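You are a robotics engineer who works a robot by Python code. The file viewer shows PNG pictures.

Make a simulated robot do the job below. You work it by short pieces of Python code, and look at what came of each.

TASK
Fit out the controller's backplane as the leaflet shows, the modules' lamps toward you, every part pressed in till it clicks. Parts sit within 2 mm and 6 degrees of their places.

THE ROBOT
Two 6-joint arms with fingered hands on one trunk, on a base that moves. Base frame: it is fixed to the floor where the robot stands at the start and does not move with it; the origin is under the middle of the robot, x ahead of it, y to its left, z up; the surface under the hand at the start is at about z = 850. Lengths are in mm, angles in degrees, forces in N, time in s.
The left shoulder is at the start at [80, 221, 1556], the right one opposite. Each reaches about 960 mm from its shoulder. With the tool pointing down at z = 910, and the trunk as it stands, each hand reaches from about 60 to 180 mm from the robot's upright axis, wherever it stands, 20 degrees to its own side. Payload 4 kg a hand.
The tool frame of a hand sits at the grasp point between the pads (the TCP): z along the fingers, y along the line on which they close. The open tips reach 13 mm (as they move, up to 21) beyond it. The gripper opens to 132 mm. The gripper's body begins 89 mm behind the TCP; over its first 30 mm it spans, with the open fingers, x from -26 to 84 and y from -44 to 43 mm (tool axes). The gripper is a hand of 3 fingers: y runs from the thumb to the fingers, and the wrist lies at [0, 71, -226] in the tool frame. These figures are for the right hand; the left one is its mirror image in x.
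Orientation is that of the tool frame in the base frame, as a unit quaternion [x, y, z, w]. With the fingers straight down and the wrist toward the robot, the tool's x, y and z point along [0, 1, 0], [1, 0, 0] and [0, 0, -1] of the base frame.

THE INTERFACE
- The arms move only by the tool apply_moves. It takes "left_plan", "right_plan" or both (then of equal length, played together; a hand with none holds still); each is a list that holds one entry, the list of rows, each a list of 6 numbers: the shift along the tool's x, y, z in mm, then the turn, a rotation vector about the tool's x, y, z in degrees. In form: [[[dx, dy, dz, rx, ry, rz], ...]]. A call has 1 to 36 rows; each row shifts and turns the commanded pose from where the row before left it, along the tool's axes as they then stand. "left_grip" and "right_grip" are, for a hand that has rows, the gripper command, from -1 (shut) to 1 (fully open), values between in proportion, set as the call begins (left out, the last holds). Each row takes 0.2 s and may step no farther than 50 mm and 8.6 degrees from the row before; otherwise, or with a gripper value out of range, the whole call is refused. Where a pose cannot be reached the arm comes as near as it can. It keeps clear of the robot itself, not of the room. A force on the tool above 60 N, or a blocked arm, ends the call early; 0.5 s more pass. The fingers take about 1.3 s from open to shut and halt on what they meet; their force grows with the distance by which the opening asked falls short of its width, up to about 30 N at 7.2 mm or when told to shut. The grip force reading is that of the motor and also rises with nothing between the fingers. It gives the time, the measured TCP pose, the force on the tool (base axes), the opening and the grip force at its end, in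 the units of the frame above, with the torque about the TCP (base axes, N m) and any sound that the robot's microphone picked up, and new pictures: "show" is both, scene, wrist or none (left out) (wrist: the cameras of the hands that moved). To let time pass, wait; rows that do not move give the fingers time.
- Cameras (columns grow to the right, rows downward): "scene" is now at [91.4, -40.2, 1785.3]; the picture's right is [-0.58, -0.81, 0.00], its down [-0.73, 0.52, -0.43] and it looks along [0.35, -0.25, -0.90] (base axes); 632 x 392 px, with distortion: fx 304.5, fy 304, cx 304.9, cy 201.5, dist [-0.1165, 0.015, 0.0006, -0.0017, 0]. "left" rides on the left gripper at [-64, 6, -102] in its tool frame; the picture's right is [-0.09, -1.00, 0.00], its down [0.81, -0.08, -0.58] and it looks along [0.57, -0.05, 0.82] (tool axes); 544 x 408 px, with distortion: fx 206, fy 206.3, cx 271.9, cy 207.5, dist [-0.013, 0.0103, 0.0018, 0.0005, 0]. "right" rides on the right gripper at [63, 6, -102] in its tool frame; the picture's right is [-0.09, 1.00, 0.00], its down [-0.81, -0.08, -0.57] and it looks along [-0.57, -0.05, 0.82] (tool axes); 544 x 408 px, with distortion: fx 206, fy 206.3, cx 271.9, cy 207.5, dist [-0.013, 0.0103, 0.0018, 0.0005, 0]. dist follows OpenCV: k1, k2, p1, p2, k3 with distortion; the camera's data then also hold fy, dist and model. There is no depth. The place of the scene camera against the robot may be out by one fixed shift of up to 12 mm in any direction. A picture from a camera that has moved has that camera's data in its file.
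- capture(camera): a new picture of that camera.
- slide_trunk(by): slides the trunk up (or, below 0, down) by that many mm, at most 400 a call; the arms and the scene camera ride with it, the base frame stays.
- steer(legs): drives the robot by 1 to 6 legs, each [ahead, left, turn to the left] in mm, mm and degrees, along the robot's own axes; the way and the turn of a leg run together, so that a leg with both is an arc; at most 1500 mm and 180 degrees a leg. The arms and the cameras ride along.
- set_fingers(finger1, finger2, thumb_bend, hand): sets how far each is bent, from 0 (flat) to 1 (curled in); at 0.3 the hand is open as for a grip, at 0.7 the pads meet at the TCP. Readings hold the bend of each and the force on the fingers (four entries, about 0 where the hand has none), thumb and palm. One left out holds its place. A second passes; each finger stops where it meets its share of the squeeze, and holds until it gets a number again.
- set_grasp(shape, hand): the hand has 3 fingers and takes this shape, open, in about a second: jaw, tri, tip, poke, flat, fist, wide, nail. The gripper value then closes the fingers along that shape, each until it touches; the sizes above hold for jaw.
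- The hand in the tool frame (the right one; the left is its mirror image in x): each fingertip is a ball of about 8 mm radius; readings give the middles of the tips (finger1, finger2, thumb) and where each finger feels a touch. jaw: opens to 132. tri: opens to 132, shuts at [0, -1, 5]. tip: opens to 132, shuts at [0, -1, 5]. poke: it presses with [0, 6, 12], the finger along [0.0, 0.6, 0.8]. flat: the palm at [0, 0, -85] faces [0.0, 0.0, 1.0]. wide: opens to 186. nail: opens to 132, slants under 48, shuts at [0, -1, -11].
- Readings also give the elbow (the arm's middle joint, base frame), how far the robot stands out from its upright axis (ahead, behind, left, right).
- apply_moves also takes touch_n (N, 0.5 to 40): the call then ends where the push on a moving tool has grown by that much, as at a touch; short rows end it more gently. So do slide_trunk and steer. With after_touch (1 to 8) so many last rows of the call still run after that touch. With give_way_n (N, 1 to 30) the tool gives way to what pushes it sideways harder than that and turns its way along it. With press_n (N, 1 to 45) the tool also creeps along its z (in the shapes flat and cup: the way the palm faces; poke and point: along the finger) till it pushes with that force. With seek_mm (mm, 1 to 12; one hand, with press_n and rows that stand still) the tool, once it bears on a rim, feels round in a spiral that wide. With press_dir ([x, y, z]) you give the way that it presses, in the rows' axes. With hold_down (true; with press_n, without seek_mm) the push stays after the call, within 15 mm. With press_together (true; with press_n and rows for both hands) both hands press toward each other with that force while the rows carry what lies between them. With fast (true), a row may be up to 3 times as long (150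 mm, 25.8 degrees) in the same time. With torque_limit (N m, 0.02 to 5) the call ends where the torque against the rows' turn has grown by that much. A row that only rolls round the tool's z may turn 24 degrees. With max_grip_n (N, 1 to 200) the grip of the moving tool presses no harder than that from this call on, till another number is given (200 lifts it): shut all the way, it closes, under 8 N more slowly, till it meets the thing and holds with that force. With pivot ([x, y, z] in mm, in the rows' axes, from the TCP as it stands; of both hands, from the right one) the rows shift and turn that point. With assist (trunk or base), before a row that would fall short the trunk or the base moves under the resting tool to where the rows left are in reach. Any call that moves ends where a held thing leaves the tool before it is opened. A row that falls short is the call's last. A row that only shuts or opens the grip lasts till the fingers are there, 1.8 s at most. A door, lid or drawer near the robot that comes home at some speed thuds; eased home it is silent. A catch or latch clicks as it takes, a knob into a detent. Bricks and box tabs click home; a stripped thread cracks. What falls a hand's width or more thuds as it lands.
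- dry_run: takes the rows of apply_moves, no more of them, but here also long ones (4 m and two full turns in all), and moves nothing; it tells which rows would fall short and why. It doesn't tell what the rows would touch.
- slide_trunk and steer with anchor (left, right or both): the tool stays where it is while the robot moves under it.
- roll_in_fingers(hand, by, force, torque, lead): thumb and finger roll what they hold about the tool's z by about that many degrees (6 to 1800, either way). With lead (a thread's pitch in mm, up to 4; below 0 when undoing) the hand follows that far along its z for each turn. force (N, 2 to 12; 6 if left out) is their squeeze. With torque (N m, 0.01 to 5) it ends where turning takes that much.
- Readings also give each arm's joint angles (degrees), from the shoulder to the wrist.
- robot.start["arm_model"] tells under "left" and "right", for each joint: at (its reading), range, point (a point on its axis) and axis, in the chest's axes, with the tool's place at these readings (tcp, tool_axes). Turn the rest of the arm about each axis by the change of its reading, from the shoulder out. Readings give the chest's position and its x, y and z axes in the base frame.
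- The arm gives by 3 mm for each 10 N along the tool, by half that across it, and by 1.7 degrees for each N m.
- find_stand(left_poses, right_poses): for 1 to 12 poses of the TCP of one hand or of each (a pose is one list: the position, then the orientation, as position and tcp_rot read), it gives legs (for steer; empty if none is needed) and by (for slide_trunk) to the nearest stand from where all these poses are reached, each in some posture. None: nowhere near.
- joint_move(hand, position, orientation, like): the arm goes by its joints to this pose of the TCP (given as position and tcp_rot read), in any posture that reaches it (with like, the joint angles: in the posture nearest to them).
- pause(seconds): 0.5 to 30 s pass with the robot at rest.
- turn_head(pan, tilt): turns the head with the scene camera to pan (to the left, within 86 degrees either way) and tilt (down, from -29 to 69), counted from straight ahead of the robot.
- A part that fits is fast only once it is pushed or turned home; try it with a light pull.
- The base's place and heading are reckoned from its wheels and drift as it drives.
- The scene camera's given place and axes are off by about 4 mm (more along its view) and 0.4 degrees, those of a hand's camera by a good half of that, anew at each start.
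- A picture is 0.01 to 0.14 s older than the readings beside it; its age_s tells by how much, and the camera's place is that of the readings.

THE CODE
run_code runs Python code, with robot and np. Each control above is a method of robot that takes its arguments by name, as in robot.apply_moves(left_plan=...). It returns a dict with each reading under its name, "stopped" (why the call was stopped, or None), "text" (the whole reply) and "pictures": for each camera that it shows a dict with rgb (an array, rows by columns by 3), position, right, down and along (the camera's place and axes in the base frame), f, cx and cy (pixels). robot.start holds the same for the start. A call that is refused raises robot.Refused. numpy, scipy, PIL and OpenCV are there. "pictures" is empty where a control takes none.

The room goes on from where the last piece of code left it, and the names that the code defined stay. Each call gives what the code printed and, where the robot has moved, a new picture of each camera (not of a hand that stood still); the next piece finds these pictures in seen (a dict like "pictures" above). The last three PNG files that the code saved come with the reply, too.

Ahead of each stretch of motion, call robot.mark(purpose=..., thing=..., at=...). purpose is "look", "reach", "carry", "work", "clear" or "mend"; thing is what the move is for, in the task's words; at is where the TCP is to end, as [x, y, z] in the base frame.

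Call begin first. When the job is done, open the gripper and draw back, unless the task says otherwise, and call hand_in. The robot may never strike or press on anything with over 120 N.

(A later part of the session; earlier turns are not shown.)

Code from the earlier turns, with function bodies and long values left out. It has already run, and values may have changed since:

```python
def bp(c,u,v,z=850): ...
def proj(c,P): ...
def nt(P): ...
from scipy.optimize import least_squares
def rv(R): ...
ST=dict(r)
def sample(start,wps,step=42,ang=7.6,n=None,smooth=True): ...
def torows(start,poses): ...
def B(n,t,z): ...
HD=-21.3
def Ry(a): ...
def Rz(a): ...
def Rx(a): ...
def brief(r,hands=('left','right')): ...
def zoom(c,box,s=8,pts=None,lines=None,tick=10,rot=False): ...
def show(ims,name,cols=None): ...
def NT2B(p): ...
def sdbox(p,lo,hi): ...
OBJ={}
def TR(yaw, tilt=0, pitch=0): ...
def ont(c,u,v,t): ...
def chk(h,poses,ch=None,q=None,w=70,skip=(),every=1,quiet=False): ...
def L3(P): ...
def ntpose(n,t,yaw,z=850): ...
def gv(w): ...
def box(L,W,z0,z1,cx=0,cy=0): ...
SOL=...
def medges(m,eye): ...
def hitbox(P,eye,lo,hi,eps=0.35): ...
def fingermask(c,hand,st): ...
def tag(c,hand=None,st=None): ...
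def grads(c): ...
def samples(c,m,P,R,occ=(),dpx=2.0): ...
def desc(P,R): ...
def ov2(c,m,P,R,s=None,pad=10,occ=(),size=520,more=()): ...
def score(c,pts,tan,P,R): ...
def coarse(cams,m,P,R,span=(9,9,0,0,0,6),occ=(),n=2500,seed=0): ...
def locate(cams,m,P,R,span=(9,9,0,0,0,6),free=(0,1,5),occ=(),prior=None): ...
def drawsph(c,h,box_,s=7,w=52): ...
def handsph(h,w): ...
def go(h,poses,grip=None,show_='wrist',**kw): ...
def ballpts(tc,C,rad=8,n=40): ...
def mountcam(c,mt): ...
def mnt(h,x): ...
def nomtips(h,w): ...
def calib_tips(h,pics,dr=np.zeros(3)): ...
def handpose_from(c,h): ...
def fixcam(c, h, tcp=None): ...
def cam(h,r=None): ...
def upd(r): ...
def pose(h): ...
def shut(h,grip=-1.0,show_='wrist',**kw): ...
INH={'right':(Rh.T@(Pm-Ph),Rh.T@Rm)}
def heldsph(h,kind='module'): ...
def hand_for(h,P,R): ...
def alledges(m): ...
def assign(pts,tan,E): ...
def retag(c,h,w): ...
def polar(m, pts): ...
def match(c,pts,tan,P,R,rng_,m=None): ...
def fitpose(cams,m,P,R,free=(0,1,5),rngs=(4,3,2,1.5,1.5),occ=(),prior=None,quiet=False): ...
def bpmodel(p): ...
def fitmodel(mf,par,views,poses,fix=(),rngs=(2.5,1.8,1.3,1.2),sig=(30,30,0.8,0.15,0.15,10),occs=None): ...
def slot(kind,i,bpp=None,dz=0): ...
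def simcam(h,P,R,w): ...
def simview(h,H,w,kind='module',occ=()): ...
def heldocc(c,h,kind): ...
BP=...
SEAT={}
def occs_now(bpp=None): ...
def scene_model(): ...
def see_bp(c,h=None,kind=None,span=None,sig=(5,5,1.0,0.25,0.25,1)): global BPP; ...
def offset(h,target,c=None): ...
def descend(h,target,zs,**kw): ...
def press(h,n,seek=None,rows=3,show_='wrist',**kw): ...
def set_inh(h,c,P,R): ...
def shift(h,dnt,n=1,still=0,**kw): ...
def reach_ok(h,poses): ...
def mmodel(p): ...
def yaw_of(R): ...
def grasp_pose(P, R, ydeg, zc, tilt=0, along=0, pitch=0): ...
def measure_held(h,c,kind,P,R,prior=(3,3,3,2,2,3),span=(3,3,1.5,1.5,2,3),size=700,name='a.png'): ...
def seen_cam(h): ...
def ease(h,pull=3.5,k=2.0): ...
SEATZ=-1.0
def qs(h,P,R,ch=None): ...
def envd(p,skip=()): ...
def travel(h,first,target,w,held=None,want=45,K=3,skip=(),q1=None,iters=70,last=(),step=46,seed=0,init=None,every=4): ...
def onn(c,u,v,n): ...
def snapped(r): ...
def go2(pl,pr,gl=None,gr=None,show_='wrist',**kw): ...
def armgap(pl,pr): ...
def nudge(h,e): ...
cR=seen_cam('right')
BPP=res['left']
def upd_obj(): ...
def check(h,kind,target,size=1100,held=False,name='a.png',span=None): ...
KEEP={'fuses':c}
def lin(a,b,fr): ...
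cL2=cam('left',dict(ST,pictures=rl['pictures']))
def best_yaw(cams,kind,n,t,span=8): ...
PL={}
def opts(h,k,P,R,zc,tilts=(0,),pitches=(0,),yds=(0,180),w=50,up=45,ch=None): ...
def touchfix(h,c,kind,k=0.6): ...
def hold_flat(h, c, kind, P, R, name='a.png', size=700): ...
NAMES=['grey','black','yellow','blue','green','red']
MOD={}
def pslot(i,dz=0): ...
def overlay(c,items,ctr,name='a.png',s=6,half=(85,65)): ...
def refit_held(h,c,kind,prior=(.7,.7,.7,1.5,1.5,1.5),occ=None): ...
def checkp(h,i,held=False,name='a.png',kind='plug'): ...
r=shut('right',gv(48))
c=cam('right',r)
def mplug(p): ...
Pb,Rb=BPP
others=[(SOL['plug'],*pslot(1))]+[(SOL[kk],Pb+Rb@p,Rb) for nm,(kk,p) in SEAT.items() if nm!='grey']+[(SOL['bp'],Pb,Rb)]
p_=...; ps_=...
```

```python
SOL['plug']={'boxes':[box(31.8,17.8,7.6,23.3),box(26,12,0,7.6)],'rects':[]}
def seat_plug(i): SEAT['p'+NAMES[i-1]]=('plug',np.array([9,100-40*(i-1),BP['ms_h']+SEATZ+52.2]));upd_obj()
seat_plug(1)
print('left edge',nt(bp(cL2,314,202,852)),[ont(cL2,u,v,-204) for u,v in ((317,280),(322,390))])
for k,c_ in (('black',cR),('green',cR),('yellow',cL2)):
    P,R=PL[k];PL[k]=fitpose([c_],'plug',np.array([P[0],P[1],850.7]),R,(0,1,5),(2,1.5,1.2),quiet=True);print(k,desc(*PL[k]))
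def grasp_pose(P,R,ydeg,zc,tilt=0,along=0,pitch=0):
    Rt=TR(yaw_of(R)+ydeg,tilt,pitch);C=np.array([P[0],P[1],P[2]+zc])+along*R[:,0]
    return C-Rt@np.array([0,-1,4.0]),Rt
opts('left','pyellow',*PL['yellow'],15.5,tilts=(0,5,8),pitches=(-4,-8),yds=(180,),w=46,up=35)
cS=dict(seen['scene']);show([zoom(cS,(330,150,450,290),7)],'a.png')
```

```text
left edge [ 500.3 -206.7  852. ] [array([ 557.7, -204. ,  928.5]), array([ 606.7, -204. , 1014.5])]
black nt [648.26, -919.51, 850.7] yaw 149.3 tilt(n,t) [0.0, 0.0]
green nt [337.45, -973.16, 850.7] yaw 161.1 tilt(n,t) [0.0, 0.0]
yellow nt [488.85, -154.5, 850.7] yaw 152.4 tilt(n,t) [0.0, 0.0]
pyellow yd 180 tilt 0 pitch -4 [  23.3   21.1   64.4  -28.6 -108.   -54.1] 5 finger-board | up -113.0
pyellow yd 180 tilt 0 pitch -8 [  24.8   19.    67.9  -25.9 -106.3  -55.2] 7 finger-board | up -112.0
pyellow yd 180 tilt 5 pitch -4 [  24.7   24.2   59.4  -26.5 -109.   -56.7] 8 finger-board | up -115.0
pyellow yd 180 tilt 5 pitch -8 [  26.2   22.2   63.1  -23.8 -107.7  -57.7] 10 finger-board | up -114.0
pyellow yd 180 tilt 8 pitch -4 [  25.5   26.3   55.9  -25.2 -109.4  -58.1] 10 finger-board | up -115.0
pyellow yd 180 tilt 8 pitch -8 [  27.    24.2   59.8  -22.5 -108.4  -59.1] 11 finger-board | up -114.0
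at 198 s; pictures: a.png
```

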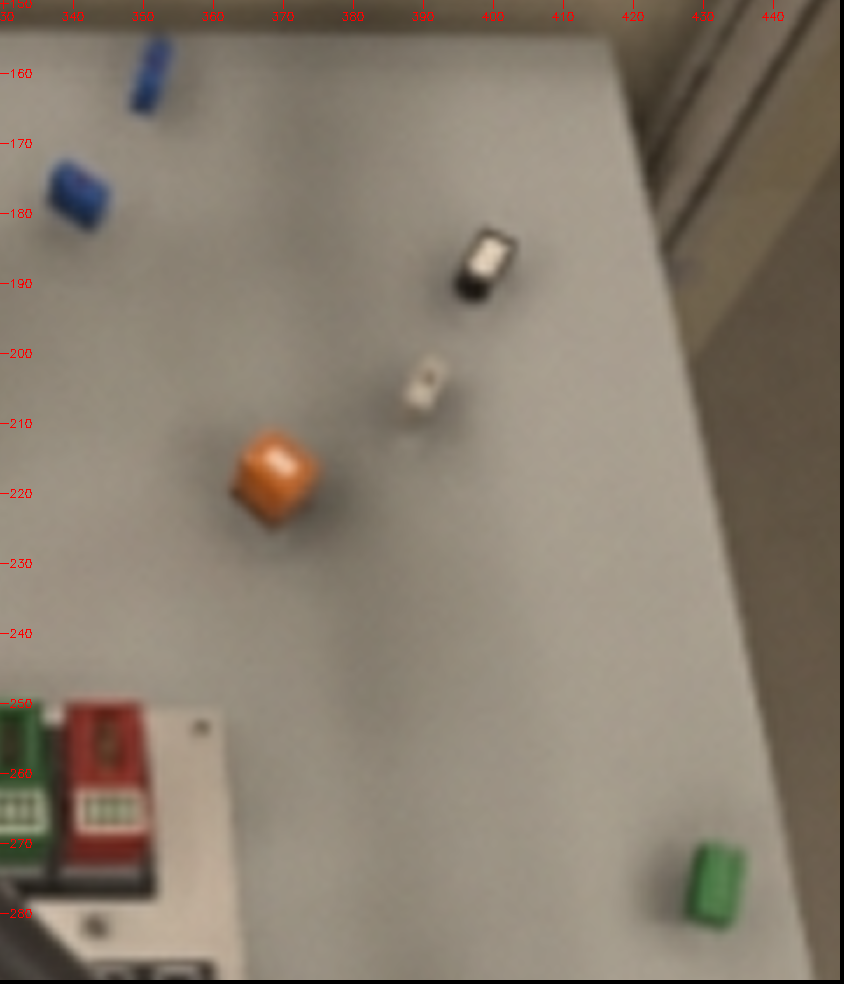

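```python
OBJ['fw2']=(582,-877,-30,28,13,34)
GR=grasp_pose(*PL['black'],0,15.5,6);preR=(GR[0]+[0,0,40],GR[1])
GL=grasp_pose(*PL['yellow'],180,15.5,2,0,-4);g=grasp_pose(*PL['yellow'],180,15.5,0,0,-12);preL=(g[0]+NT2B(np.array([-2,4,33.])),g[1])
P,R=pose('right')
pr=sample(pose('right'),[(P+[0,0,36],R),(B(400,-620,978),TR(172,9)),(B(470,-760,968),TR(162,8)),(B(600,-885,940),TR(152,6)),preR],step=46,ang=8.3)
chk('right',pr,w=48,every=2)
n=len(pr);pl=sample(pose('left'),[(B(462,-175,945),TR(-50,0,-10)),preL],n=n)
chk('left',pl,w=48,every=2);print(n,armgap(pl,pr))
```

```text
0 [ 386.6 -513.   973.7] [ -47.5    0.1  108.4  -23.2  -77.2 -129.4] e0.0 23 finger-pgrey
2 [ 394.1 -598.2  977.8] [ -38.    -8.2  117.3  -21.8  -75.  -133.2] e0.0 37 finger-yellow
4 [ 425.6 -677.8  975.8] [ -24.2  -10.2  118.7  -17.4  -71.7 -140.9] e0.0 35 finger-green
6 [ 466.  -753.1  968.7] [ -10.6   -7.6  115.1  -12.6  -68.9 -148.8] e0.0 46 finger-red
8 [ 519.7 -819.   959.5] [  -0.6   -0.4  106.1  -10.   -66.6 -154. ] e0.0 61 finger-rel4
10 [ 584.9 -872.8  944.8] [   5.2    9.8   91.5  -10.2  -62.3 -154.7] e0.0 49 finger-fw2
12 [ 647.2 -919.4  910.2] [   9.1   21.    70.1  -11.6  -52.3 -152.6] e0.0 27 finger-pblack
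worst (22.5, 'finger-pgrey', 0) max e 0.0 min margin 11
0 [ 425.8 -254.   975.9] [   9.6   -1.3  110.5  -39.8 -102.  -105.8] e0.0 78 finger-rel2
2 [ 434.8 -227.4  970.9] [  14.6    2.1  106.4  -37.9 -104.2 -101. ] e0.0 79 finger-rel2
4 [ 444.3 -204.5  962.8] [  18.7    5.4  101.5  -35.7 -106.2  -95. ] e0.0 68 finger-board
6 [ 454.4 -185.6  952.7] [  22.1    8.6   96.1  -33.  -108.1  -88. ] e0.0 52 finger-board
8 [ 465.3 -171.1  941.3] [  24.4   11.5   90.5  -30.1 -109.7  -79.7] e0.0 38 finger-board
10 [ 476.  -159.2  924.4] [  25.8   14.1   84.3  -27.4 -110.1  -69.8] e0.0 31 finger-board
12 [ 487.  -150.6  903.3] [  26.8   16.7   77.2  -23.9 -109.6  -59.2] e0.0 18 finger-pyellow
worst (18.3, 'finger-pyellow', 12) max e 0.0 min margin -0
13 [112, 150, 194, 237, 274, 312, 342, 354, 357, 362, 371, 384, 399]
at 198 s; pictures: none, as the robot has not moved
```

```python
robot.mark(purpose='reach',thing='black plug',at=L3(GR[0]))
r=go2(pl,pr,gl=48)
print(ST['left_fingertips'],ST['left_shape'])
cl=cam('left',r);cr=cam('right',r);KEEP['black1']=cr
def tab(P,R,z=850.8): return np.array([P[0],P[1],z]),R
PL['black']=locate([cr],'plug',*tab(*PL['black']),span=(5,5,0,0,0,6));PL['yellow']=locate([cl],'plug',*tab(*PL['yellow']),span=(5,5,0,0,0,6))
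show([ov2(cr,'plug',*PL['black']),ov2(cl,'plug',*PL['yellow'])],'a.png')
```

```text
t 201.4 stopped: None
left pos [ 400.4 -317.8  902.7] F [-0.1  0.3  0.6] w 47.7 gf 0.1 q [  27.2   15.9   78.7  -23.9 -109.8  -59.8]
right pos [  270.  -1091.7   911.9] F [ 0.4  0.5 -0.1] w 49.2 gf 0.0 q [   9.2   19.9   72.7  -11.1  -53.3 -152.9]
  > left joints allow a turn about the tool's z of: [110.0, -10.0]
  > right joints allow a turn about the tool's z of: [110.0, -10.0]
   left nt [ 488.4 -150.5  903.1] err [ 1.4  0.1 -0.3]
   right nt [ 648.4 -918.9  912.3] err [1.2 0.5 2.1]
[[-11.9, 31.9, 4.2], [11.7, 31.4, 4.8], [0.2, -33.2, 4.1]] tip
fit d [0.49, 0.01, -0.11] sd [0.17, 0.13, 0.92] n 97 med|res| 0.13
   nt [646.7, -917.46, 850.8] yaw 146.9 tilt(n,t) [0.0, 0.0]
fit d [-0.06, 0.13, 0.17] sd [0.15, 0.14, 0.82] n 114 med|res| 0.28
   nt [490.9, -154.54, 850.8] yaw 152.7 tilt(n,t) [0.0, 0.0]
at 201 s; pictures: scene, right, left, a.png
```

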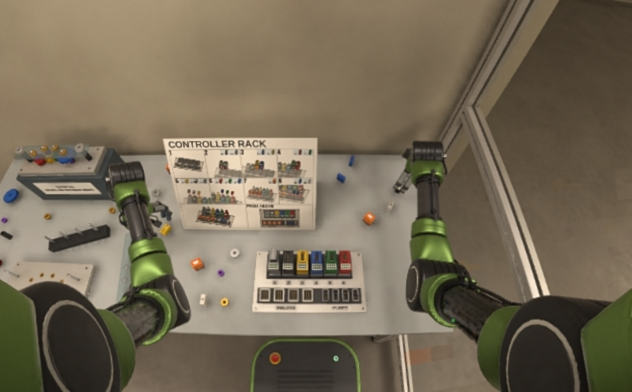

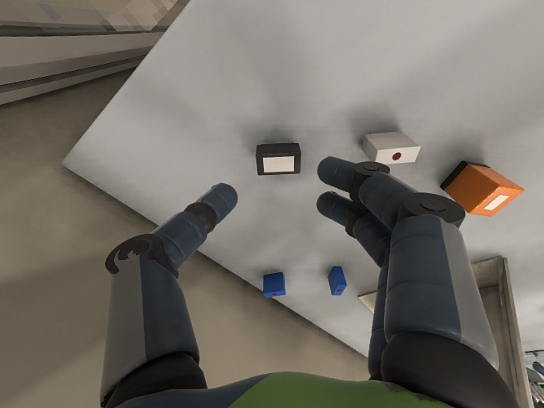

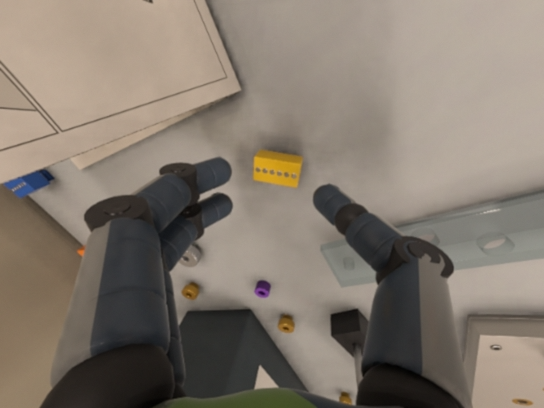

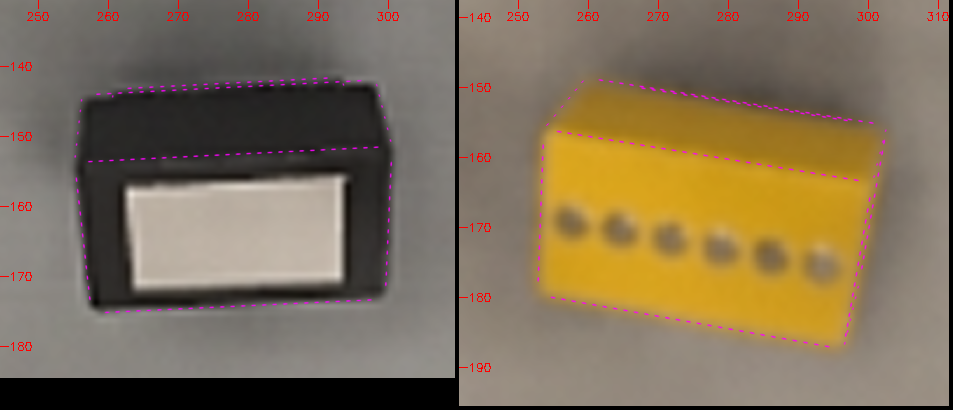

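```python
def appr(h,G,zs=(0.72,0.42,0.16,0),fr=(0.3,0.6,0.9,1)):
    P,R=pose(h);H=P[2]-G[0][2];d=P-G[0];d[2]=0
    return [(G[0]+[0,0,H*z]+d*max(0,z-0.3)*0.8,l[1]) for z,l in zip(zs,lin((P,R),G,fr))]
GRa=(0,15.5,6,0,0);GLa=(180,15.5,2,0,-4)
r=go2(appr('left',grasp_pose(*PL['yellow'],*GLa)),appr('right',grasp_pose(*PL['black'],*GRa)))
def centre(h,c,kind,P,R,ga,span=(3,3,0,0,0,2)):
    P,R=coarse([c],kind,*tab(P,R),span,n=800);P,R=fitpose([c],kind,P,R,(0,1,2,5),(2,1.5,1.2),prior=(5,5,1.0,5));print('  ',desc(P,R))
    G=grasp_pose(P,R,*ga);Ph,Rh=c['tcp'];e=Rh.T@(G[0]-Ph);print('  ',h,'e',e,'rot',np.degrees(rv(Rh.T@G[1])));return P,R,e
cl=cam('left',r);cr=cam('right',r)
Pb_,Rb_,eR=centre('right',cr,'plug',*PL['black'],GRa);Py,Ry_,eL=centre('left',cl,'plug',*PL['yellow'],GLa)
show([ov2(cr,'plug',Pb_,Rb_,pad=30),ov2(cl,'plug',Py,Ry_,pad=30)],'a.png')
```

```text
t 202.7 stopped: None
left pos [ 400.8 -323.2  869.2] F [ 0.1  0.2 -0.1] w 47.7 gf 0.1 q [  24.1   21.3   64.5  -27.5 -108.9  -55.1]
right pos [  268.4 -1090.4   869.1] F [ 0.6  0.  -0.7] w 49.2 gf 0.0 q [   8.8   20.7   64.4  -14.6  -46.6 -147.5]
  > left joints allow a turn about the tool's z of: [110.0, -20.0]
  > right joints allow a turn about the tool's z of: [90.0, -10.0]
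   left nt [ 490.7 -155.7  869.5] err [-0.9 -0.9 -0.9]
   right nt [ 646.  -918.9  870.1] err [ 0.4 -1.7 -0.2]
fit d [0.37, -0.28, -0.53, 0.12] sd [0.13, 0.41, 0.51, 0.71] n 128 med|res| 0.19
   nt [646.49, -917.67, 850.27] yaw 146.6 tilt(n,t) [0.0, 0.0]
   right e [-0.8  1.3  0.5] rot [0.1 0.2 0.5]
fit d [0.0, -0.21, -0.67, 0.08] sd [0.12, 0.3, 0.51, 0.75] n 134 med|res| 0.20
   nt [490.25, -154.56, 850.13] yaw 152.6 tilt(n,t) [0.0, 0.0]
   left e [ 0.9 -0.2 -0.2] rot [ 0.2 -0.2  0.4]
at 203 s; pictures: scene, right, left, a.png
```

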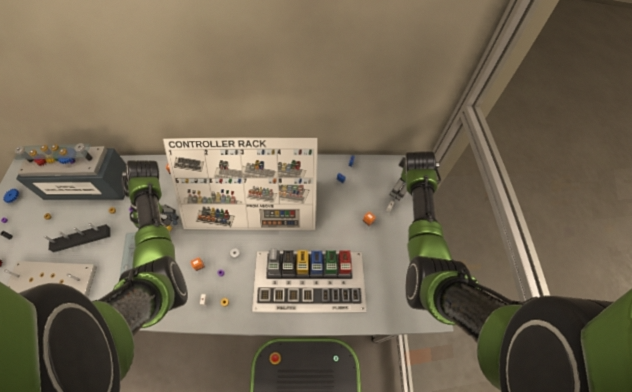

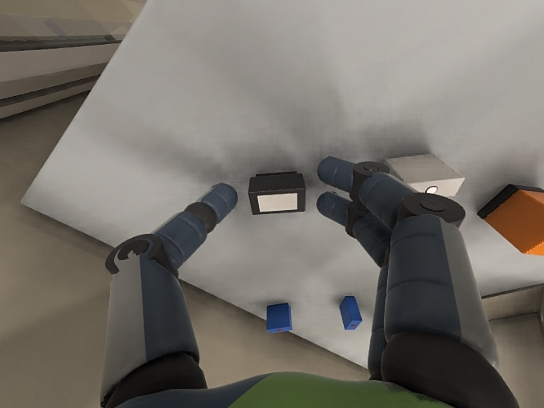

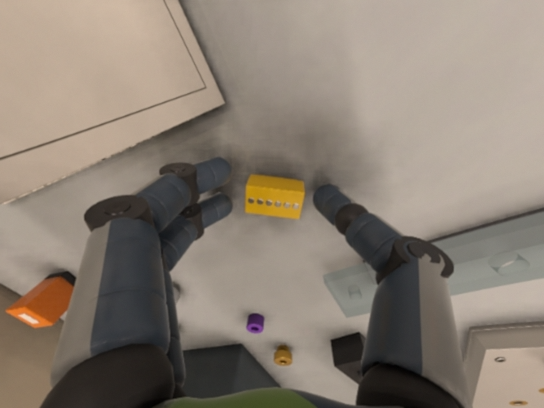

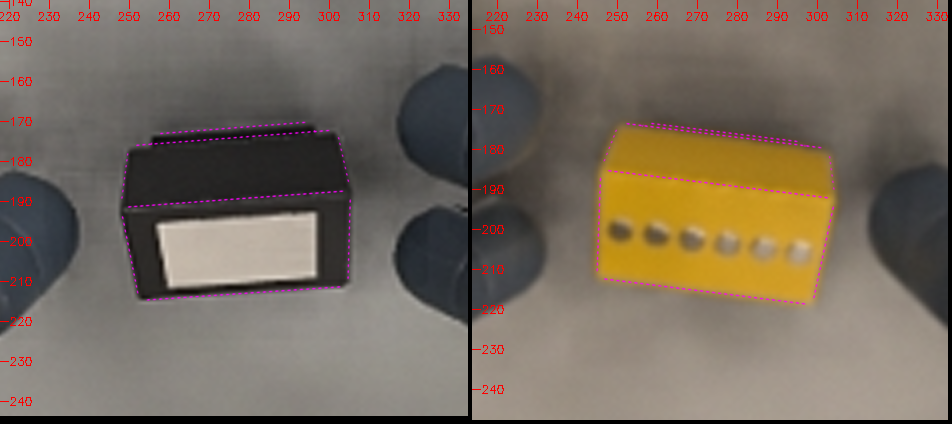

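```python
r=upd(robot.apply_moves(left_plan=[[[0.]*6]],right_plan=[[[0.]*6]],left_grip=-1.0,right_grip=-1.0,show='wrist'));brief(r)
for h in ('left','right'): print(r[h+'_fingertips'],r[h+'_finger forces'],r[h+'_touch'])
def hold_flat(h,c,kind,P,R,name='a.png',size=700):
    R=Rz(np.degrees(np.arctan2(R[1,0],R[0,0])));P=np.array([P[0],P[1],850.7])
    P,R=coarse([c],kind,P,R,(2.5,2.5,1,0,0,4),n=1500)
    P,R=fitpose([c],kind,P,R,free=range(6),rngs=(2,1.5,1.2,1.2),prior=(3,3,1.2,.8,.8,3));print('  ',desc(P,R));set_inh(h,c,P,R)
    if name: show([ov2(c,kind,P,R,size=size,pad=22)],name)
    return P,R
cl=cam('left',r);cr=cam('right',r)
hold_flat('right',cr,'plug',Pb_,Rb_);touchfix('right',cr,'plug',0.4)
hold_flat('left',cl,'plug',Py,Ry_,name='b.png');touchfix('left',cl,'plug',0.4)
```

```text
t 204.7 stopped: None
left pos [ 400.6 -323.2  869.2] F [-0.7 -0.3  0. ] w 28.3 gf 30.0 q [  24.1   21.2   64.5  -27.5 -108.9  -55.1]
right pos [  268.3 -1090.5   869. ] F [-0.7  0.9  0.4] w 29.7 gf 24.8 q [   8.8   20.7   64.4  -14.6  -46.6 -147.5]
  > left joints allow a turn about the tool's z of: [110.0, -20.0]
  > right joints allow a turn about the tool's z of: [90.0, -10.0]
[[-12.2, 20.0, 4.6], [12.5, 20.8, 4.9], [0.3, -22.1, 1.4]] [12.4, 16.0, 0.1, 0.0, 28.8, 0.0] [[-7.7, 15.6, 3.7], [9.7, 15.4, 5.4], [0.0, -15.4, 2.4]]
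[[11.7, 19.9, 5.6], [-11.9, 21.1, 5.2], [-0.1, -22.2, 1.5]] [9.2, 11.0, 0.0, 0.1, 20.7, 0.1] [[8.5, 16.5, 5.5], [-9.5, 15.8, 3.6], [0.4, -15.5, 3.3]]
fit d [-0.32, -0.68, -0.3, -1.06, 0.08, 0.29] sd [0.35, 0.49, 0.64, 0.48, 0.75, 0.87] n 114 med|res| 0.12
   nt [648.11, -916.47, 849.99] yaw 147.5 tilt(n,t) [-0.6, -0.9]
  inh [-1.2 -0.5 20.3]
  touch-model dx [1.9 2. ] dy [1.1 0.3] thumb [-15.1   3.2  16.7]
  inh [-0.4 -0.4 19.1]
fit d [0.15, -0.0, 0.02, -0.23, -0.01, -0.3] sd [0.33, 0.43, 0.68, 0.54, 0.75, 0.72] n 126 med|res| 0.13
   nt [491.21, -153.81, 850.33] yaw 153.3 tilt(n,t) [-0.1, -0.2]
  inh [ 2.7 -1.6 19. ]
  touch-model dx [-1.  -1.5] dy [0.1 0.1] thumb [15.   2.  15.7]
  inh [ 2.2 -1.6 18.3]
at 205 s; pictures: scene, right, left, a.png, b.png
```

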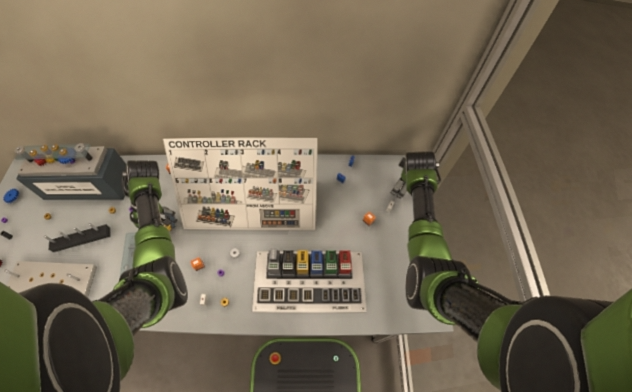

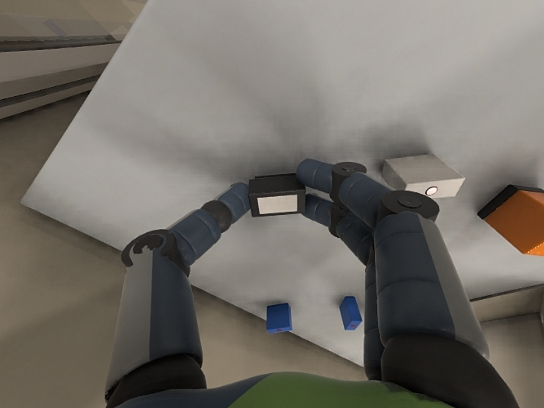

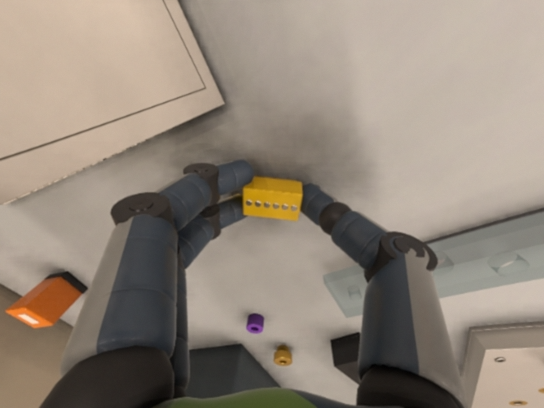

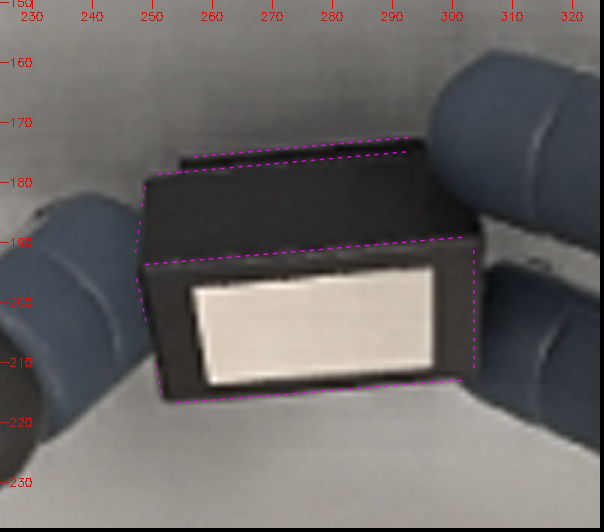

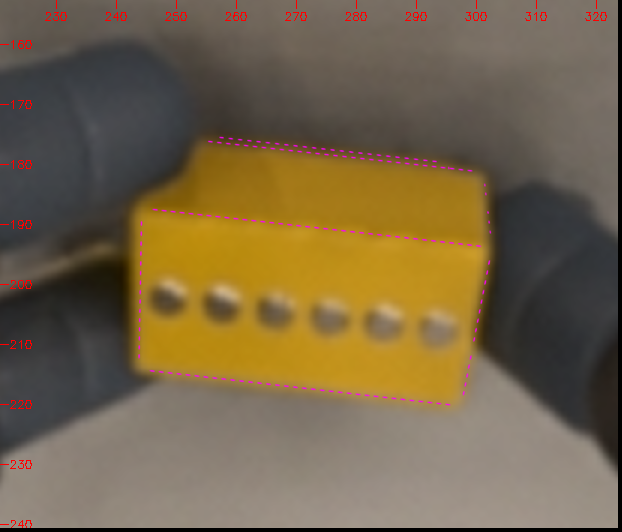

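```python
del OBJ['pblack'];del OBJ['pyellow']
def fixsym(h):
    p,Ri=INH[h]
    if (Ri@[1,0,0])[1]<0: INH[h]=(p,Ri@Rz(180))
fixsym('left');fixsym('right')
T=hand_for('right',*pslot(2,36));P,R=pose('right');print(nt(T[0]),qs('right',*T))
pr=sample(pose('right'),[(P+[0,0,45],R),(B(570,-860,950),TR(152,6)),(B(440,-730,972),TR(165,6)),(B(392,-630,978),TR(175,6)),T],step=44,ang=8.3)
chk('right',pr,w=32,every=2);n=len(pr)
P,R=pose('left')
pl=sample(pose('left'),[(P+NT2B(np.array([-3,2,28.])),TR(-33,0,-9)),(B(455,-185,945),TR(-62,0,-8)),(B(410,-290,972),TR(-115,1,-4))],n=n)
chk('left',pl,w=32,every=2);print(n,armgap(pl,pr),np.abs(np.array(torows(pose('left'),pl))[:,3:]).max())
```

```text
[ 384.8 -551.6  972.6] [array([ -45.9,   -4. ,  112.6,  -25.5,  -76.9, -133.1])]
0 [ 645.9 -919.   910.6] [   8.9   20.5   71.1  -13.2  -53.2 -149.8] e0.0 35 finger-fw2
2 [ 592.  -878.2  944.5] [   5.5   10.9   90.2  -11.8  -62.5 -152.5] e0.0 46 finger-fw2
4 [ 530.6 -826.9  958.4] [  -0.3    1.4  104.3  -12.   -67.1 -152.6] e0.0 59 finger-rel4
6 [ 471.1 -772.5  967.6] [  -8.5   -6.9  114.6  -13.6  -69.6 -150.4] e0.0 60 finger-red
8 [ 426.8 -705.1  974.1] [ -20.9  -11.   119.5  -17.3  -72.  -144.8] e0.0 34 finger-red
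10 [ 392.6 -631.5  978. ] [ -34.6  -10.7  120.   -21.   -74.6 -139.1] e0.0 38 finger-blue
12 [ 384.8 -551.6  972.6] [ -45.9   -4.   112.6  -25.5  -76.9 -133.1] e0.0 27 finger-pgrey
worst (26.5, 'finger-pgrey', 12) max e 0.0 min margin 13
0 [ 487.8 -153.7  895.1] [  24.9   17.6   74.4  -27.5 -108.6  -62.1] e0.0 16 finger-board
2 [ 475.8 -163.3  924.4] [  23.9   13.6   84.9  -31.  -107.8  -76.8] e0.0 31 finger-board
4 [ 457.5 -182.   943. ] [  22.1    8.8   94.3  -32.9 -105.5  -90. ] e0.0 49 finger-board
6 [ 443.3 -202.   954.1] [  19.7    4.4  101.4  -33.7 -101.6 -101.2] e0.0 70 finger-board
8 [ 430.8 -226.9  963.3] [  16.3    0.1  107.8  -33.4  -97.6 -111.1] e0.0 69 finger-rel2
10 [ 419.8 -256.4  969.6] [  12.    -4.   113.2  -32.2  -93.5 -119.7] e0.0 72 finger-rel2
12 [ 410. -290.  972.] [   6.8   -8.   117.4  -30.6  -89.5 -127.1] e0.0 74 finger-rel2
worst (16.2, 'finger-board', 0) max e 0.0 min margin 1
13 [395, 382, 367, 353, 343, 337, 335, 322, 291, 252, 214, 172, 118] 6.853671371301124
at 205 s; pictures: none, as the robot has not moved
```

```python
robot.mark(purpose='carry',thing='black plug',at=L3(hand_for('right',*pslot(2))[0]))
r=go2(pl,pr)
cl=cam('left',r)
for h in ('left','right'): print(r[h+'_fingertips'],r[h+'_finger forces'],r[h+'_touch'])
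c=checkp('right',2,held=True);touchfix('right',c,'plug',0.5);offset('right',pslot(2),c)
P,R=refit_held('left',cl,'plug');set_inh('left',cl,P,R);touchfix('left',cl,'plug',0.5)
```

```text
t 208.1 stopped: None
left pos [ 276.6 -420.4  971.4] F [ 0.1  0.3 -0.3] w 28.7 gf 20.9 q [   7.2   -8.   117.7  -30.2  -89.7 -127.5]
right pos [ 164.  -652.5  969.4] F [ 0.5 -1.1 -0.7] w 20.4 gf 30.3 q [ -46.3   -3.3  111.6  -25.9  -76.8 -132.5]
  > left joints allow a turn about the tool's z of: [40.0, -40.0]
  > right joints allow a turn about the tool's z of: [60.0, -30.0]
   left nt [ 410.1 -290.8  971.4] err [ 0.1 -0.8 -0.6]
   right nt [ 389.3 -548.3  970. ] err [ 4.5  3.2 -2.6]
[[-12.2, 20.0, 4.6], [12.5, 20.8, 4.9], [-0.3, -22.5, 2.8]] [9.0, 11.6, 0.0, 0.0, 20.2, 0.0] [[-7.4, 16.4, 3.9], [10.2, 16.1, 4.8], [0.0, -16.3, 2.6]]
[[11.8, -1.4, -1.0], [-11.9, 23.4, 5.5], [-0.3, -14.0, 1.1]] [0.4, 23.0, 0.0, 0.1, 21.7, 0.0] [[5.7, -3.5, 4.6], [-10.8, 21.9, 4.7], [0.0, -8.9, 2.3]]
fit d [-0.29, 0.22, -0.23, -0.24, -0.63, -0.21] sd [0.49, 0.54, 0.57, 1.4, 1.21, 1.33] n 60 med|res| 0.00
  inh [-0.2 -0.7 19.3]
fit d [0.24, -0.02, 0.53, 0.04, -0.26, 0.0] sd [0.07, 0.08, 0.16, 0.07, 0.06, 0.04] n 1888 med|res| 0.18
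  bp nt [377.11, -610.37, 851.03] yaw -0.3 tilt(n,t) [-0.3, -0.0]
fit d [0.07, 0.34, 0.04, -0.13, 0.01, 0.08] sd [0.24, 0.25, 0.27, 0.24, 0.26, 0.33] n 242 med|res| 0.14
   held - seat (n,t,z): [4.03, 3.42, 33.38] [0.21, 0.53, -0.44]
   seen - seat (n,t,z): [4.03, 3.42, 33.38] [0.21, 0.53, -0.44]
  touch-model dx [-1.9 -0.5] dy [-18.5   6.8] thumb [-8.   1.6 17. ]
  inh [-0.8 -0.7 20.2]
  part - seat: d [-4.08, -4.09, 32.51] rot [-0.21, -0.53, -0.44]
fit d [0.09, 0.31, 0.07, 1.45, -0.2, 0.29] sd [0.38, 0.29, 0.49, 0.73, 1.02, 0.76] n 127 med|res| 0.19
  inh [ 2.5 -1.5 18.2]
  touch-model dx [-0.2 -0.5] dy [0.8 0.8] thumb [-15.9  -1.4  14.7]
  inh [ 2.3 -1.5 17.9]
at 208 s; pictures: scene, right, left, a.png
```

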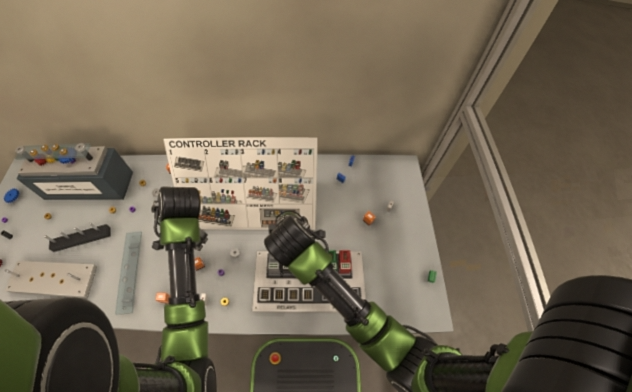

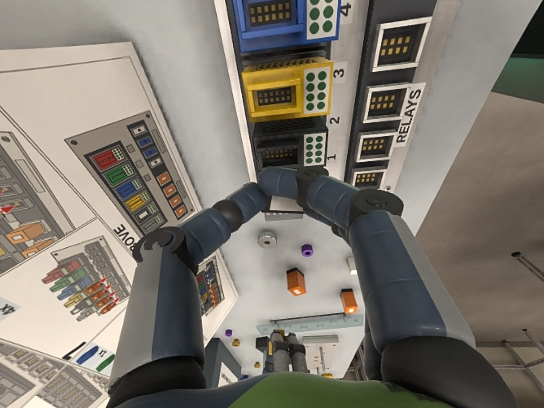

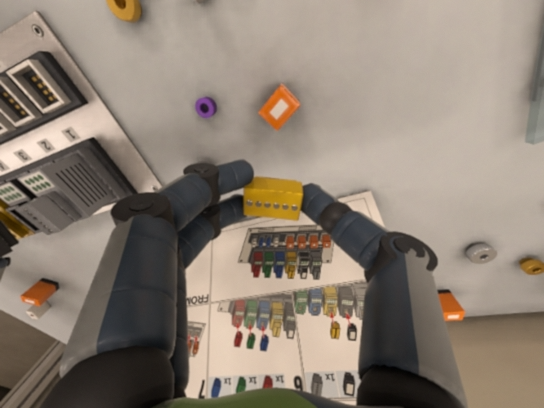

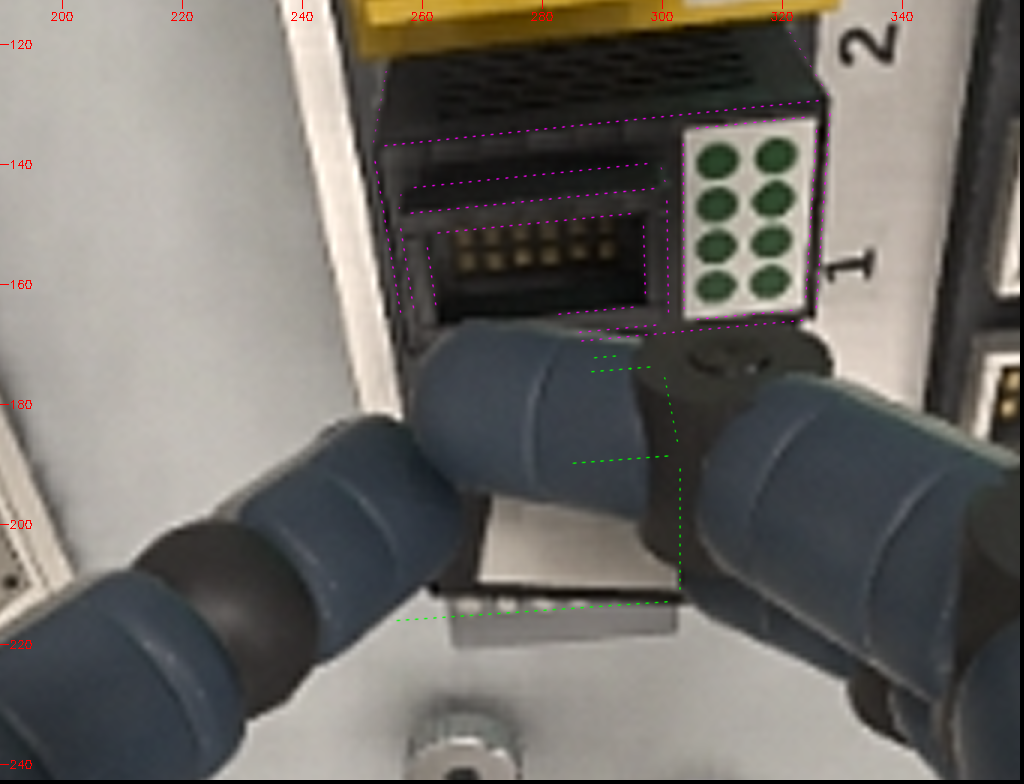

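```python
def mblack(p): return {'boxes':SOL['plug']['boxes'],'rects':[(p['L'],p['W'],23.4,0,0)]}
p_,ps_=fitmodel(mblack,dict(L=22,W=12),[KEEP['black1'],cr],[PL['black'],(B(648.1,-916.5,850.3),Rz(147.5+HD))],sig=(3,3,.8,.5,.5,3))
SOL['bplug']=mblack(p_)
show([ov2(KEEP['black1'],'bplug',*ps_[0]),ov2(cr,'bplug',*ps_[1])],'b.png')
show([zoom(c,(245,165,325,230),12)],'a.png');print(ST['right_bend'])
```

```text
{'L': '22.45±0.32', 'W': '12.36±0.24'}
nt [646.81, -917.26, 850.62] yaw 146.8 tilt(n,t) [-0.1, -0.1]
nt [647.47, -916.68, 850.62] yaw 147.6 tilt(n,t) [-0.4, -0.3]
[0.75, 0.61, 0.64]
at 208 s; pictures: b.png, a.png
```

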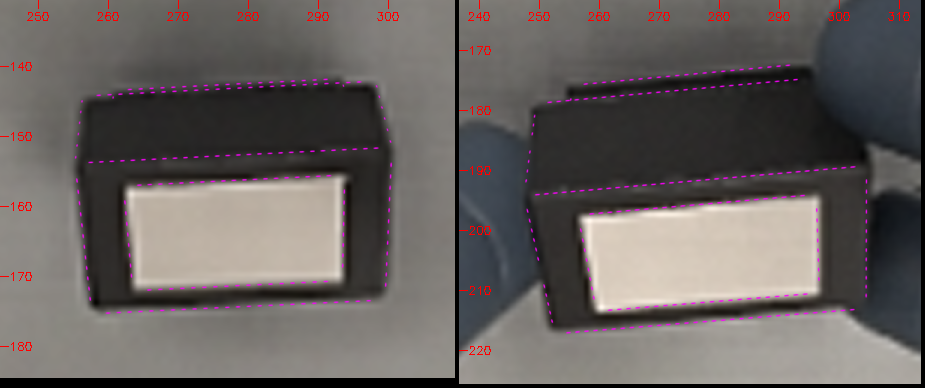

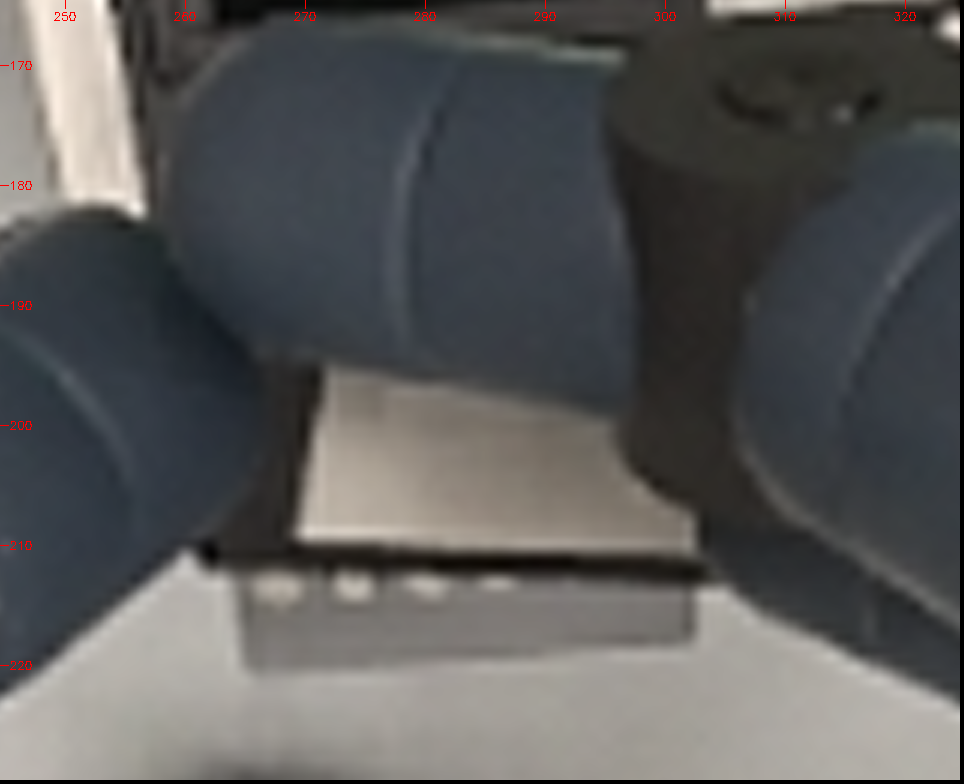

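```python
rp=upd(robot.pause(seconds=0.5))
for h in ('left','right'): print(rp[h+'_fingertips'],rp[h+'_finger forces'],rp.get(h+'_touch'),rp[h+'_bend'],rp[h+'_grip_width'],rp[h+'_gripper_force'])
print([l for l in rp['text'].split('\n') if not l.startswith(('left','right'))])
rc=robot.capture(camera='right');c=cam('right',dict(rp,pictures=rc['pictures']))
rc=robot.capture(camera='left');cl=cam('left',dict(rp,pictures=rc['pictures']))
show([zoom(c,(230,150,340,240),9)],'a.png');show([zoom(cl,(230,150,340,240),7)],'b.png')
```

```text
[[-12.2, 20.0, 4.6], [12.5, 20.8, 4.9], [-0.3, -22.5, 2.8]] [8.9, 11.6, 0.1, 0.1, 20.2, 0.0] [[-7.8, 16.0, 4.0], [10.0, 15.3, 5.0], [-0.1, -16.0, 3.8]] [0.63, 0.63, 0.61] 28.7 20.6
[[11.4, -4.8, -4.1], [-11.9, 23.4, 5.5], [-0.1, -14.9, 0.5]] [2.3, 22.8, 0.0, 0.0, 22.8, 0.0] [[6.3, -5.9, 2.4], [-11.4, 20.7, 5.5], [-0.8, -8.6, 2.1]] [0.77, 0.61, 0.64] 21.1 29.7
['clock: 208.6', 'trunk travel left (down, up): [-753.0, 87.0]', 'robot x, y, heading: [-222.6, -557.3, -21.8]', 'stands out: [465.0, 290.0, 379.0, 321.0]', 'chest position: [-222.7, -555.4, 1500.7]', 'chest axes: [[0.9303, -0.3669, -0.0014], [0.3669, 0.9303, -0.0007], [0.0016, 0.0001, 1.0]]', 'head pan, tilt: [-0.1, 60.0]']
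at 209 s; pictures: scene, a.png, b.png
```

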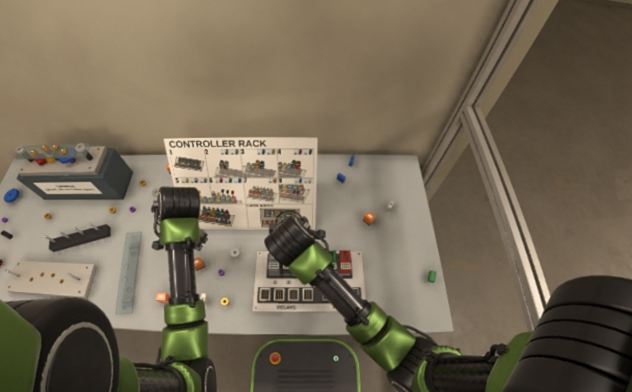

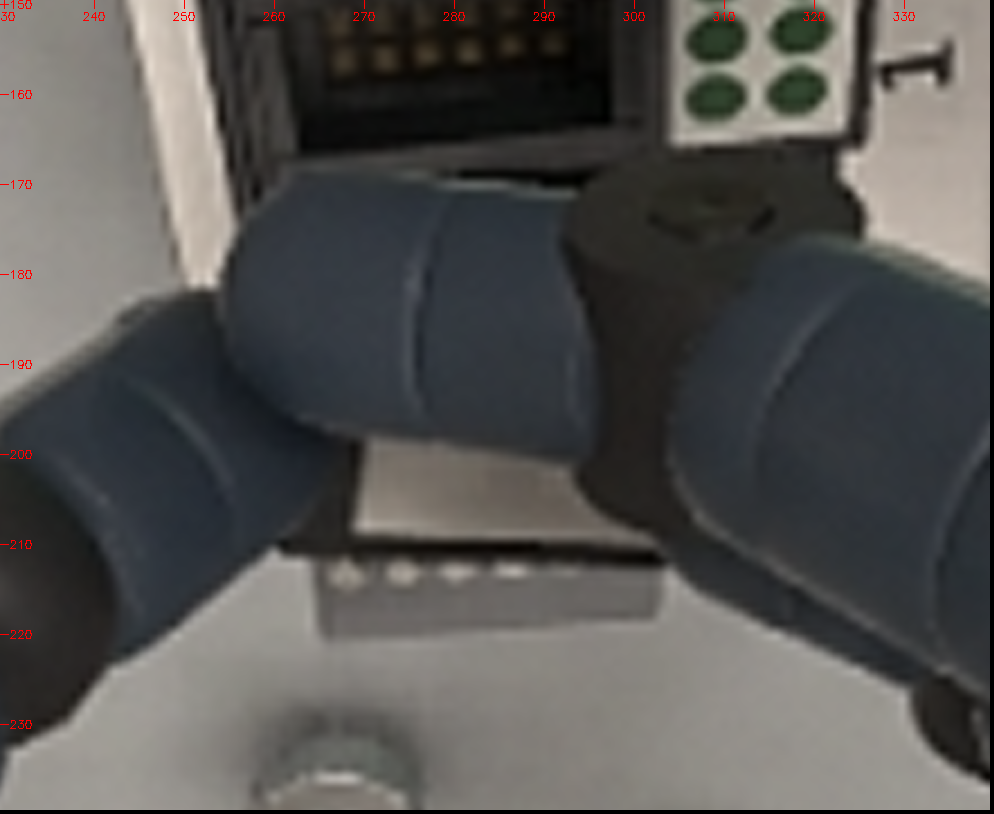

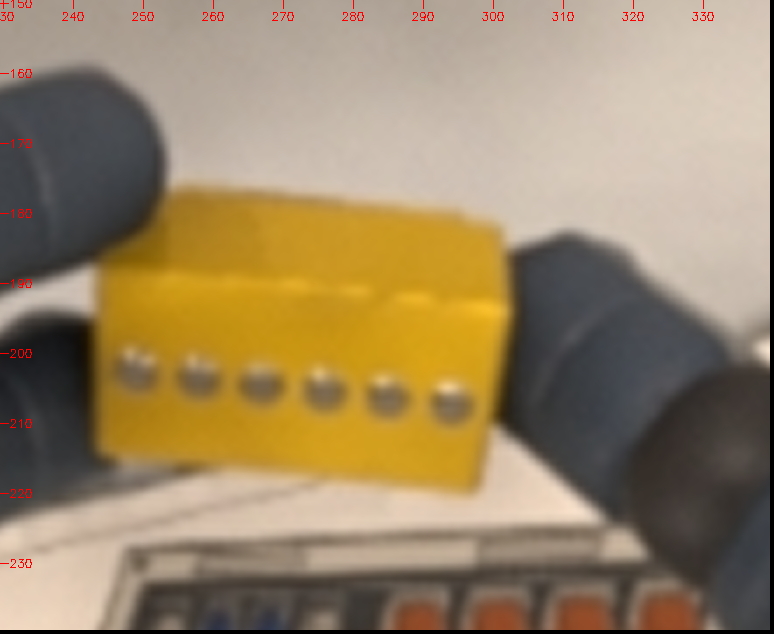

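```python
from scipy.ndimage import map_coordinates
def lum(c): return (np.asarray(c['rgb']).astype(float)/255).mean(2)
def prof(c,u0,u1,v_at,slope,rng=np.arange(-7,7.01,0.5)):
    I=lum(c);us=np.arange(u0,u1+1.)
    return np.array([map_coordinates(I,[v_at+slope*(us-u0)+d,us],order=1).mean() for d in rng])
np.set_printoptions(linewidth=200)
print('before',(prof(cr,265,292,214.6,-0.06)*100).round().astype(int))
print('now   ',(prof(c,272,296,209.8,0.033)*100).round().astype(int))
print('now r ',(prof(c,292,298,210.5,0.033)*100).round().astype(int))
print('now l ',(prof(c,261,263,209.5,0.033)*100).round().astype(int))
Ph,Rh=c['tcp']
def tocam(p): return proj(c,np.atleast_2d(p)@Rh.T+Ph)
def pl_dist(u,a,b):
    A,Bq=tocam(a)[0],tocam(b)[0];d=(Bq-A)/np.linalg.norm(Bq-A);return (u[0]-A[0])*d[1]-(u[1]-A[1])*d[0]
R0=np.array([[0,1,0],[1,0,0],[0,0,-1.]]).T
Tch=(np.array(rp['right_touch']))
for roll in (-10,0,10,20,30,40,50):
    def mk(x):
        R=Rz(x[3])@Rx(x[4])@Ry(-roll)@R0;return x[:3]-R@[0,0,23.3],R
    def f(x):
        p,R=mk(x);W=lambda q:p+R@np.array(q,float);e=[]
        e+=list((tocam(W([-11.2,-6.2,23.6]))[0]-[269.1,208.6])/0.3)
        e+=[pl_dist((300,209.6),W([-11.2,-6.2,23.6]),W([11,-6.2,23.6]))/0.3,pl_dist((269.8,198.5),W([-11.2,-6.2,23.6]),W([-11.2,6.2,23.6]))/0.3]
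        q=(Tch-p)@R;e+=[(q[2,0]+15.5)/0.5,(q[1,0]-15.5)/0.8,sdbox(q[:1],[-15.9,-8.9,7.6],[15.9,8.9,23.3])[0]/0.7,x[4]/10]
        return e
    s=least_squares(f,[-2,6,0,8,0]);p,R=mk(s.x);W=lambda q:p+R@np.array(q,float)
    print(roll,'cost %.1f'%(2*s.cost),s.x,'touch in plug',((Tch-p)@R).round(1).tolist(),'gap px %.1f'%pl_dist(tocam(W([0,-6.2,23.6]))[0],W([-15,-8.9,23.3]),W([15,-8.9,23.3])),'corner',tocam(W([-15.9,-8.9,23.3]))[0])
```

```text
before [78 78 78 78 79 79 80 81 82 78 64 43 26 18 18 27 42 54 59 59 59 59 59 59 59 59 59 60 60]
now    [36 37 38 38 39 40 41 42 43 45 46 45 36 21 11  9 12 21 31 42 47 44 42 41 39 39 40 40 40]
now r  [20 21 23 24 26 27 30 33 36 39 40 40 29 19 13  9 13 19 30 39 40 40 39 39 40 40 40 39 39]
now l  [16 16 16 16 17 17 18 18 19 19 20 21 19 18 15 11 19 27 45 62 62 61 61 61 60 60 60 60 60]
-10 cost 0.7 [-5.   6.7  0.9  8.6  1.6] touch in plug [[-14.1, 8.9, 19.8], [15.0, -4.9, 19.9], [-15.7, 1.6, 21.3]] gap px 2.6 corner [261.4 211. ]
0 cost 0.7 [-4.7  6.7  1.5  9.1  2.3] touch in plug [[-14.2, 8.8, 21.8], [15.0, -4.5, 19.9], [-15.7, 1.4, 22.0]] gap px 3.2 corner [261.3 211.6]
10 cost 0.5 [-4.2  6.8  1.7  9.9  3.3] touch in plug [[-14.2, 8.3, 23.2], [15.1, -4.1, 19.6], [-15.7, 0.9, 22.2]] gap px 3.7 corner [261.2 212.1]
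20 cost 0.2 [-3.3  6.9  0.9 10.7  4.4] touch in plug [[-14.2, 7.5, 23.3], [15.4, -3.9, 18.2], [-15.5, 0.4, 20.9]] gap px 4.1 corner [261.1 212.5]
30 cost 0.6 [-2.2  7.  -0.3 10.   3.2] touch in plug [[-14.0, 7.0, 23.3], [15.4, -3.3, 15.7], [-15.4, 0.5, 19.8]] gap px 4.5 corner [261.  212.8]
40 cost 1.0 [-1.3  7.1 -1.7  9.1  1.8] touch in plug [[-13.9, 7.1, 23.3], [15.3, -1.7, 13.1], [-15.4, 1.2, 18.7]] gap px 4.7 corner [261. 213.]
50 cost 1.3 [-0.5  7.2 -3.1  8.5  0.9] touch in plug [[-13.8, 7.5, 23.3], [15.1, 0.8, 11.2], [-15.5, 2.5, 17.8]] gap px 4.8 corner [260.8 213. ]
at 209 s; pictures: none, as the robot has not moved
```

```python
Pq,Rq=ps_[1]
def gap_model(cc,P,R):
    A=proj(cc,np.array([[-15,s,23.3] for s in (8.9,-8.9)]+[[15,s,23.3] for s in (8.9,-8.9)]+[[0,6.2,23.6],[0,-6.2,23.6]])@R.T+P)
    k=0 if A[0,1]>A[1,1] else 1;a,b,u=A[k],A[k+2],A[4+k];d=(b-a)/np.linalg.norm(b-a);return abs((u[0]-a[0])*d[1]-(u[1]-a[1])*d[0])
def edge_v(cc,u,v0,lo,hi,sgn):
    I=lum(cc);vs=np.arange(v0+lo,v0+hi,0.1);p=np.mean([map_coordinates(I,[vs,np.full_like(vs,u+k)],order=3) for k in (-1,0,1)],0);g=sgn*np.gradient(p);return vs[g.argmax()]
us=np.arange(266,294,3.)
e1=np.array([edge_v(cr,u,214.6-0.06*(u-265),-4,0,-1) for u in us]);e2=np.array([edge_v(cr,u,214.6-0.06*(u-265),0,3,1) for u in us])
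print('before gap',(e2-e1).mean(),(e2-e1).std(),'model',gap_model(cr,Pq,Rq))
us=np.arange(272,298,3.)
f1=np.array([edge_v(c,u,209.8+0.033*(u-272),-3,0.5,-1) for u in us]);f2=np.array([edge_v(c,u,209.8+0.033*(u-272),0.5,3.5,1) for u in us])
print('now gap',(f2-f1).mean(),(f2-f1).std(),np.polyfit(us-284,f1,1),np.polyfit(us-284,f2,1))
I=lum(c);L_=[]
for v in (200,203,206):
    uu=np.arange(266,274,0.1);p=map_coordinates(I,[np.full_like(uu,v),uu],order=3);L_.append((uu[np.gradient(p).argmax()],v))
print(L_)
```

```text
before gap 2.5100000000000846 0.287923600977743 model 2.9574534829933508
now gap 2.7222222222222663 0.07856742013183414 [  0.  209.5] [  0.  212.2]
[(np.float64(269.9000000000009), 200), (np.float64(269.6000000000008), 203), (np.float64(269.30000000000075), 206)]
at 209 s; pictures: none, as the robot has not moved
```

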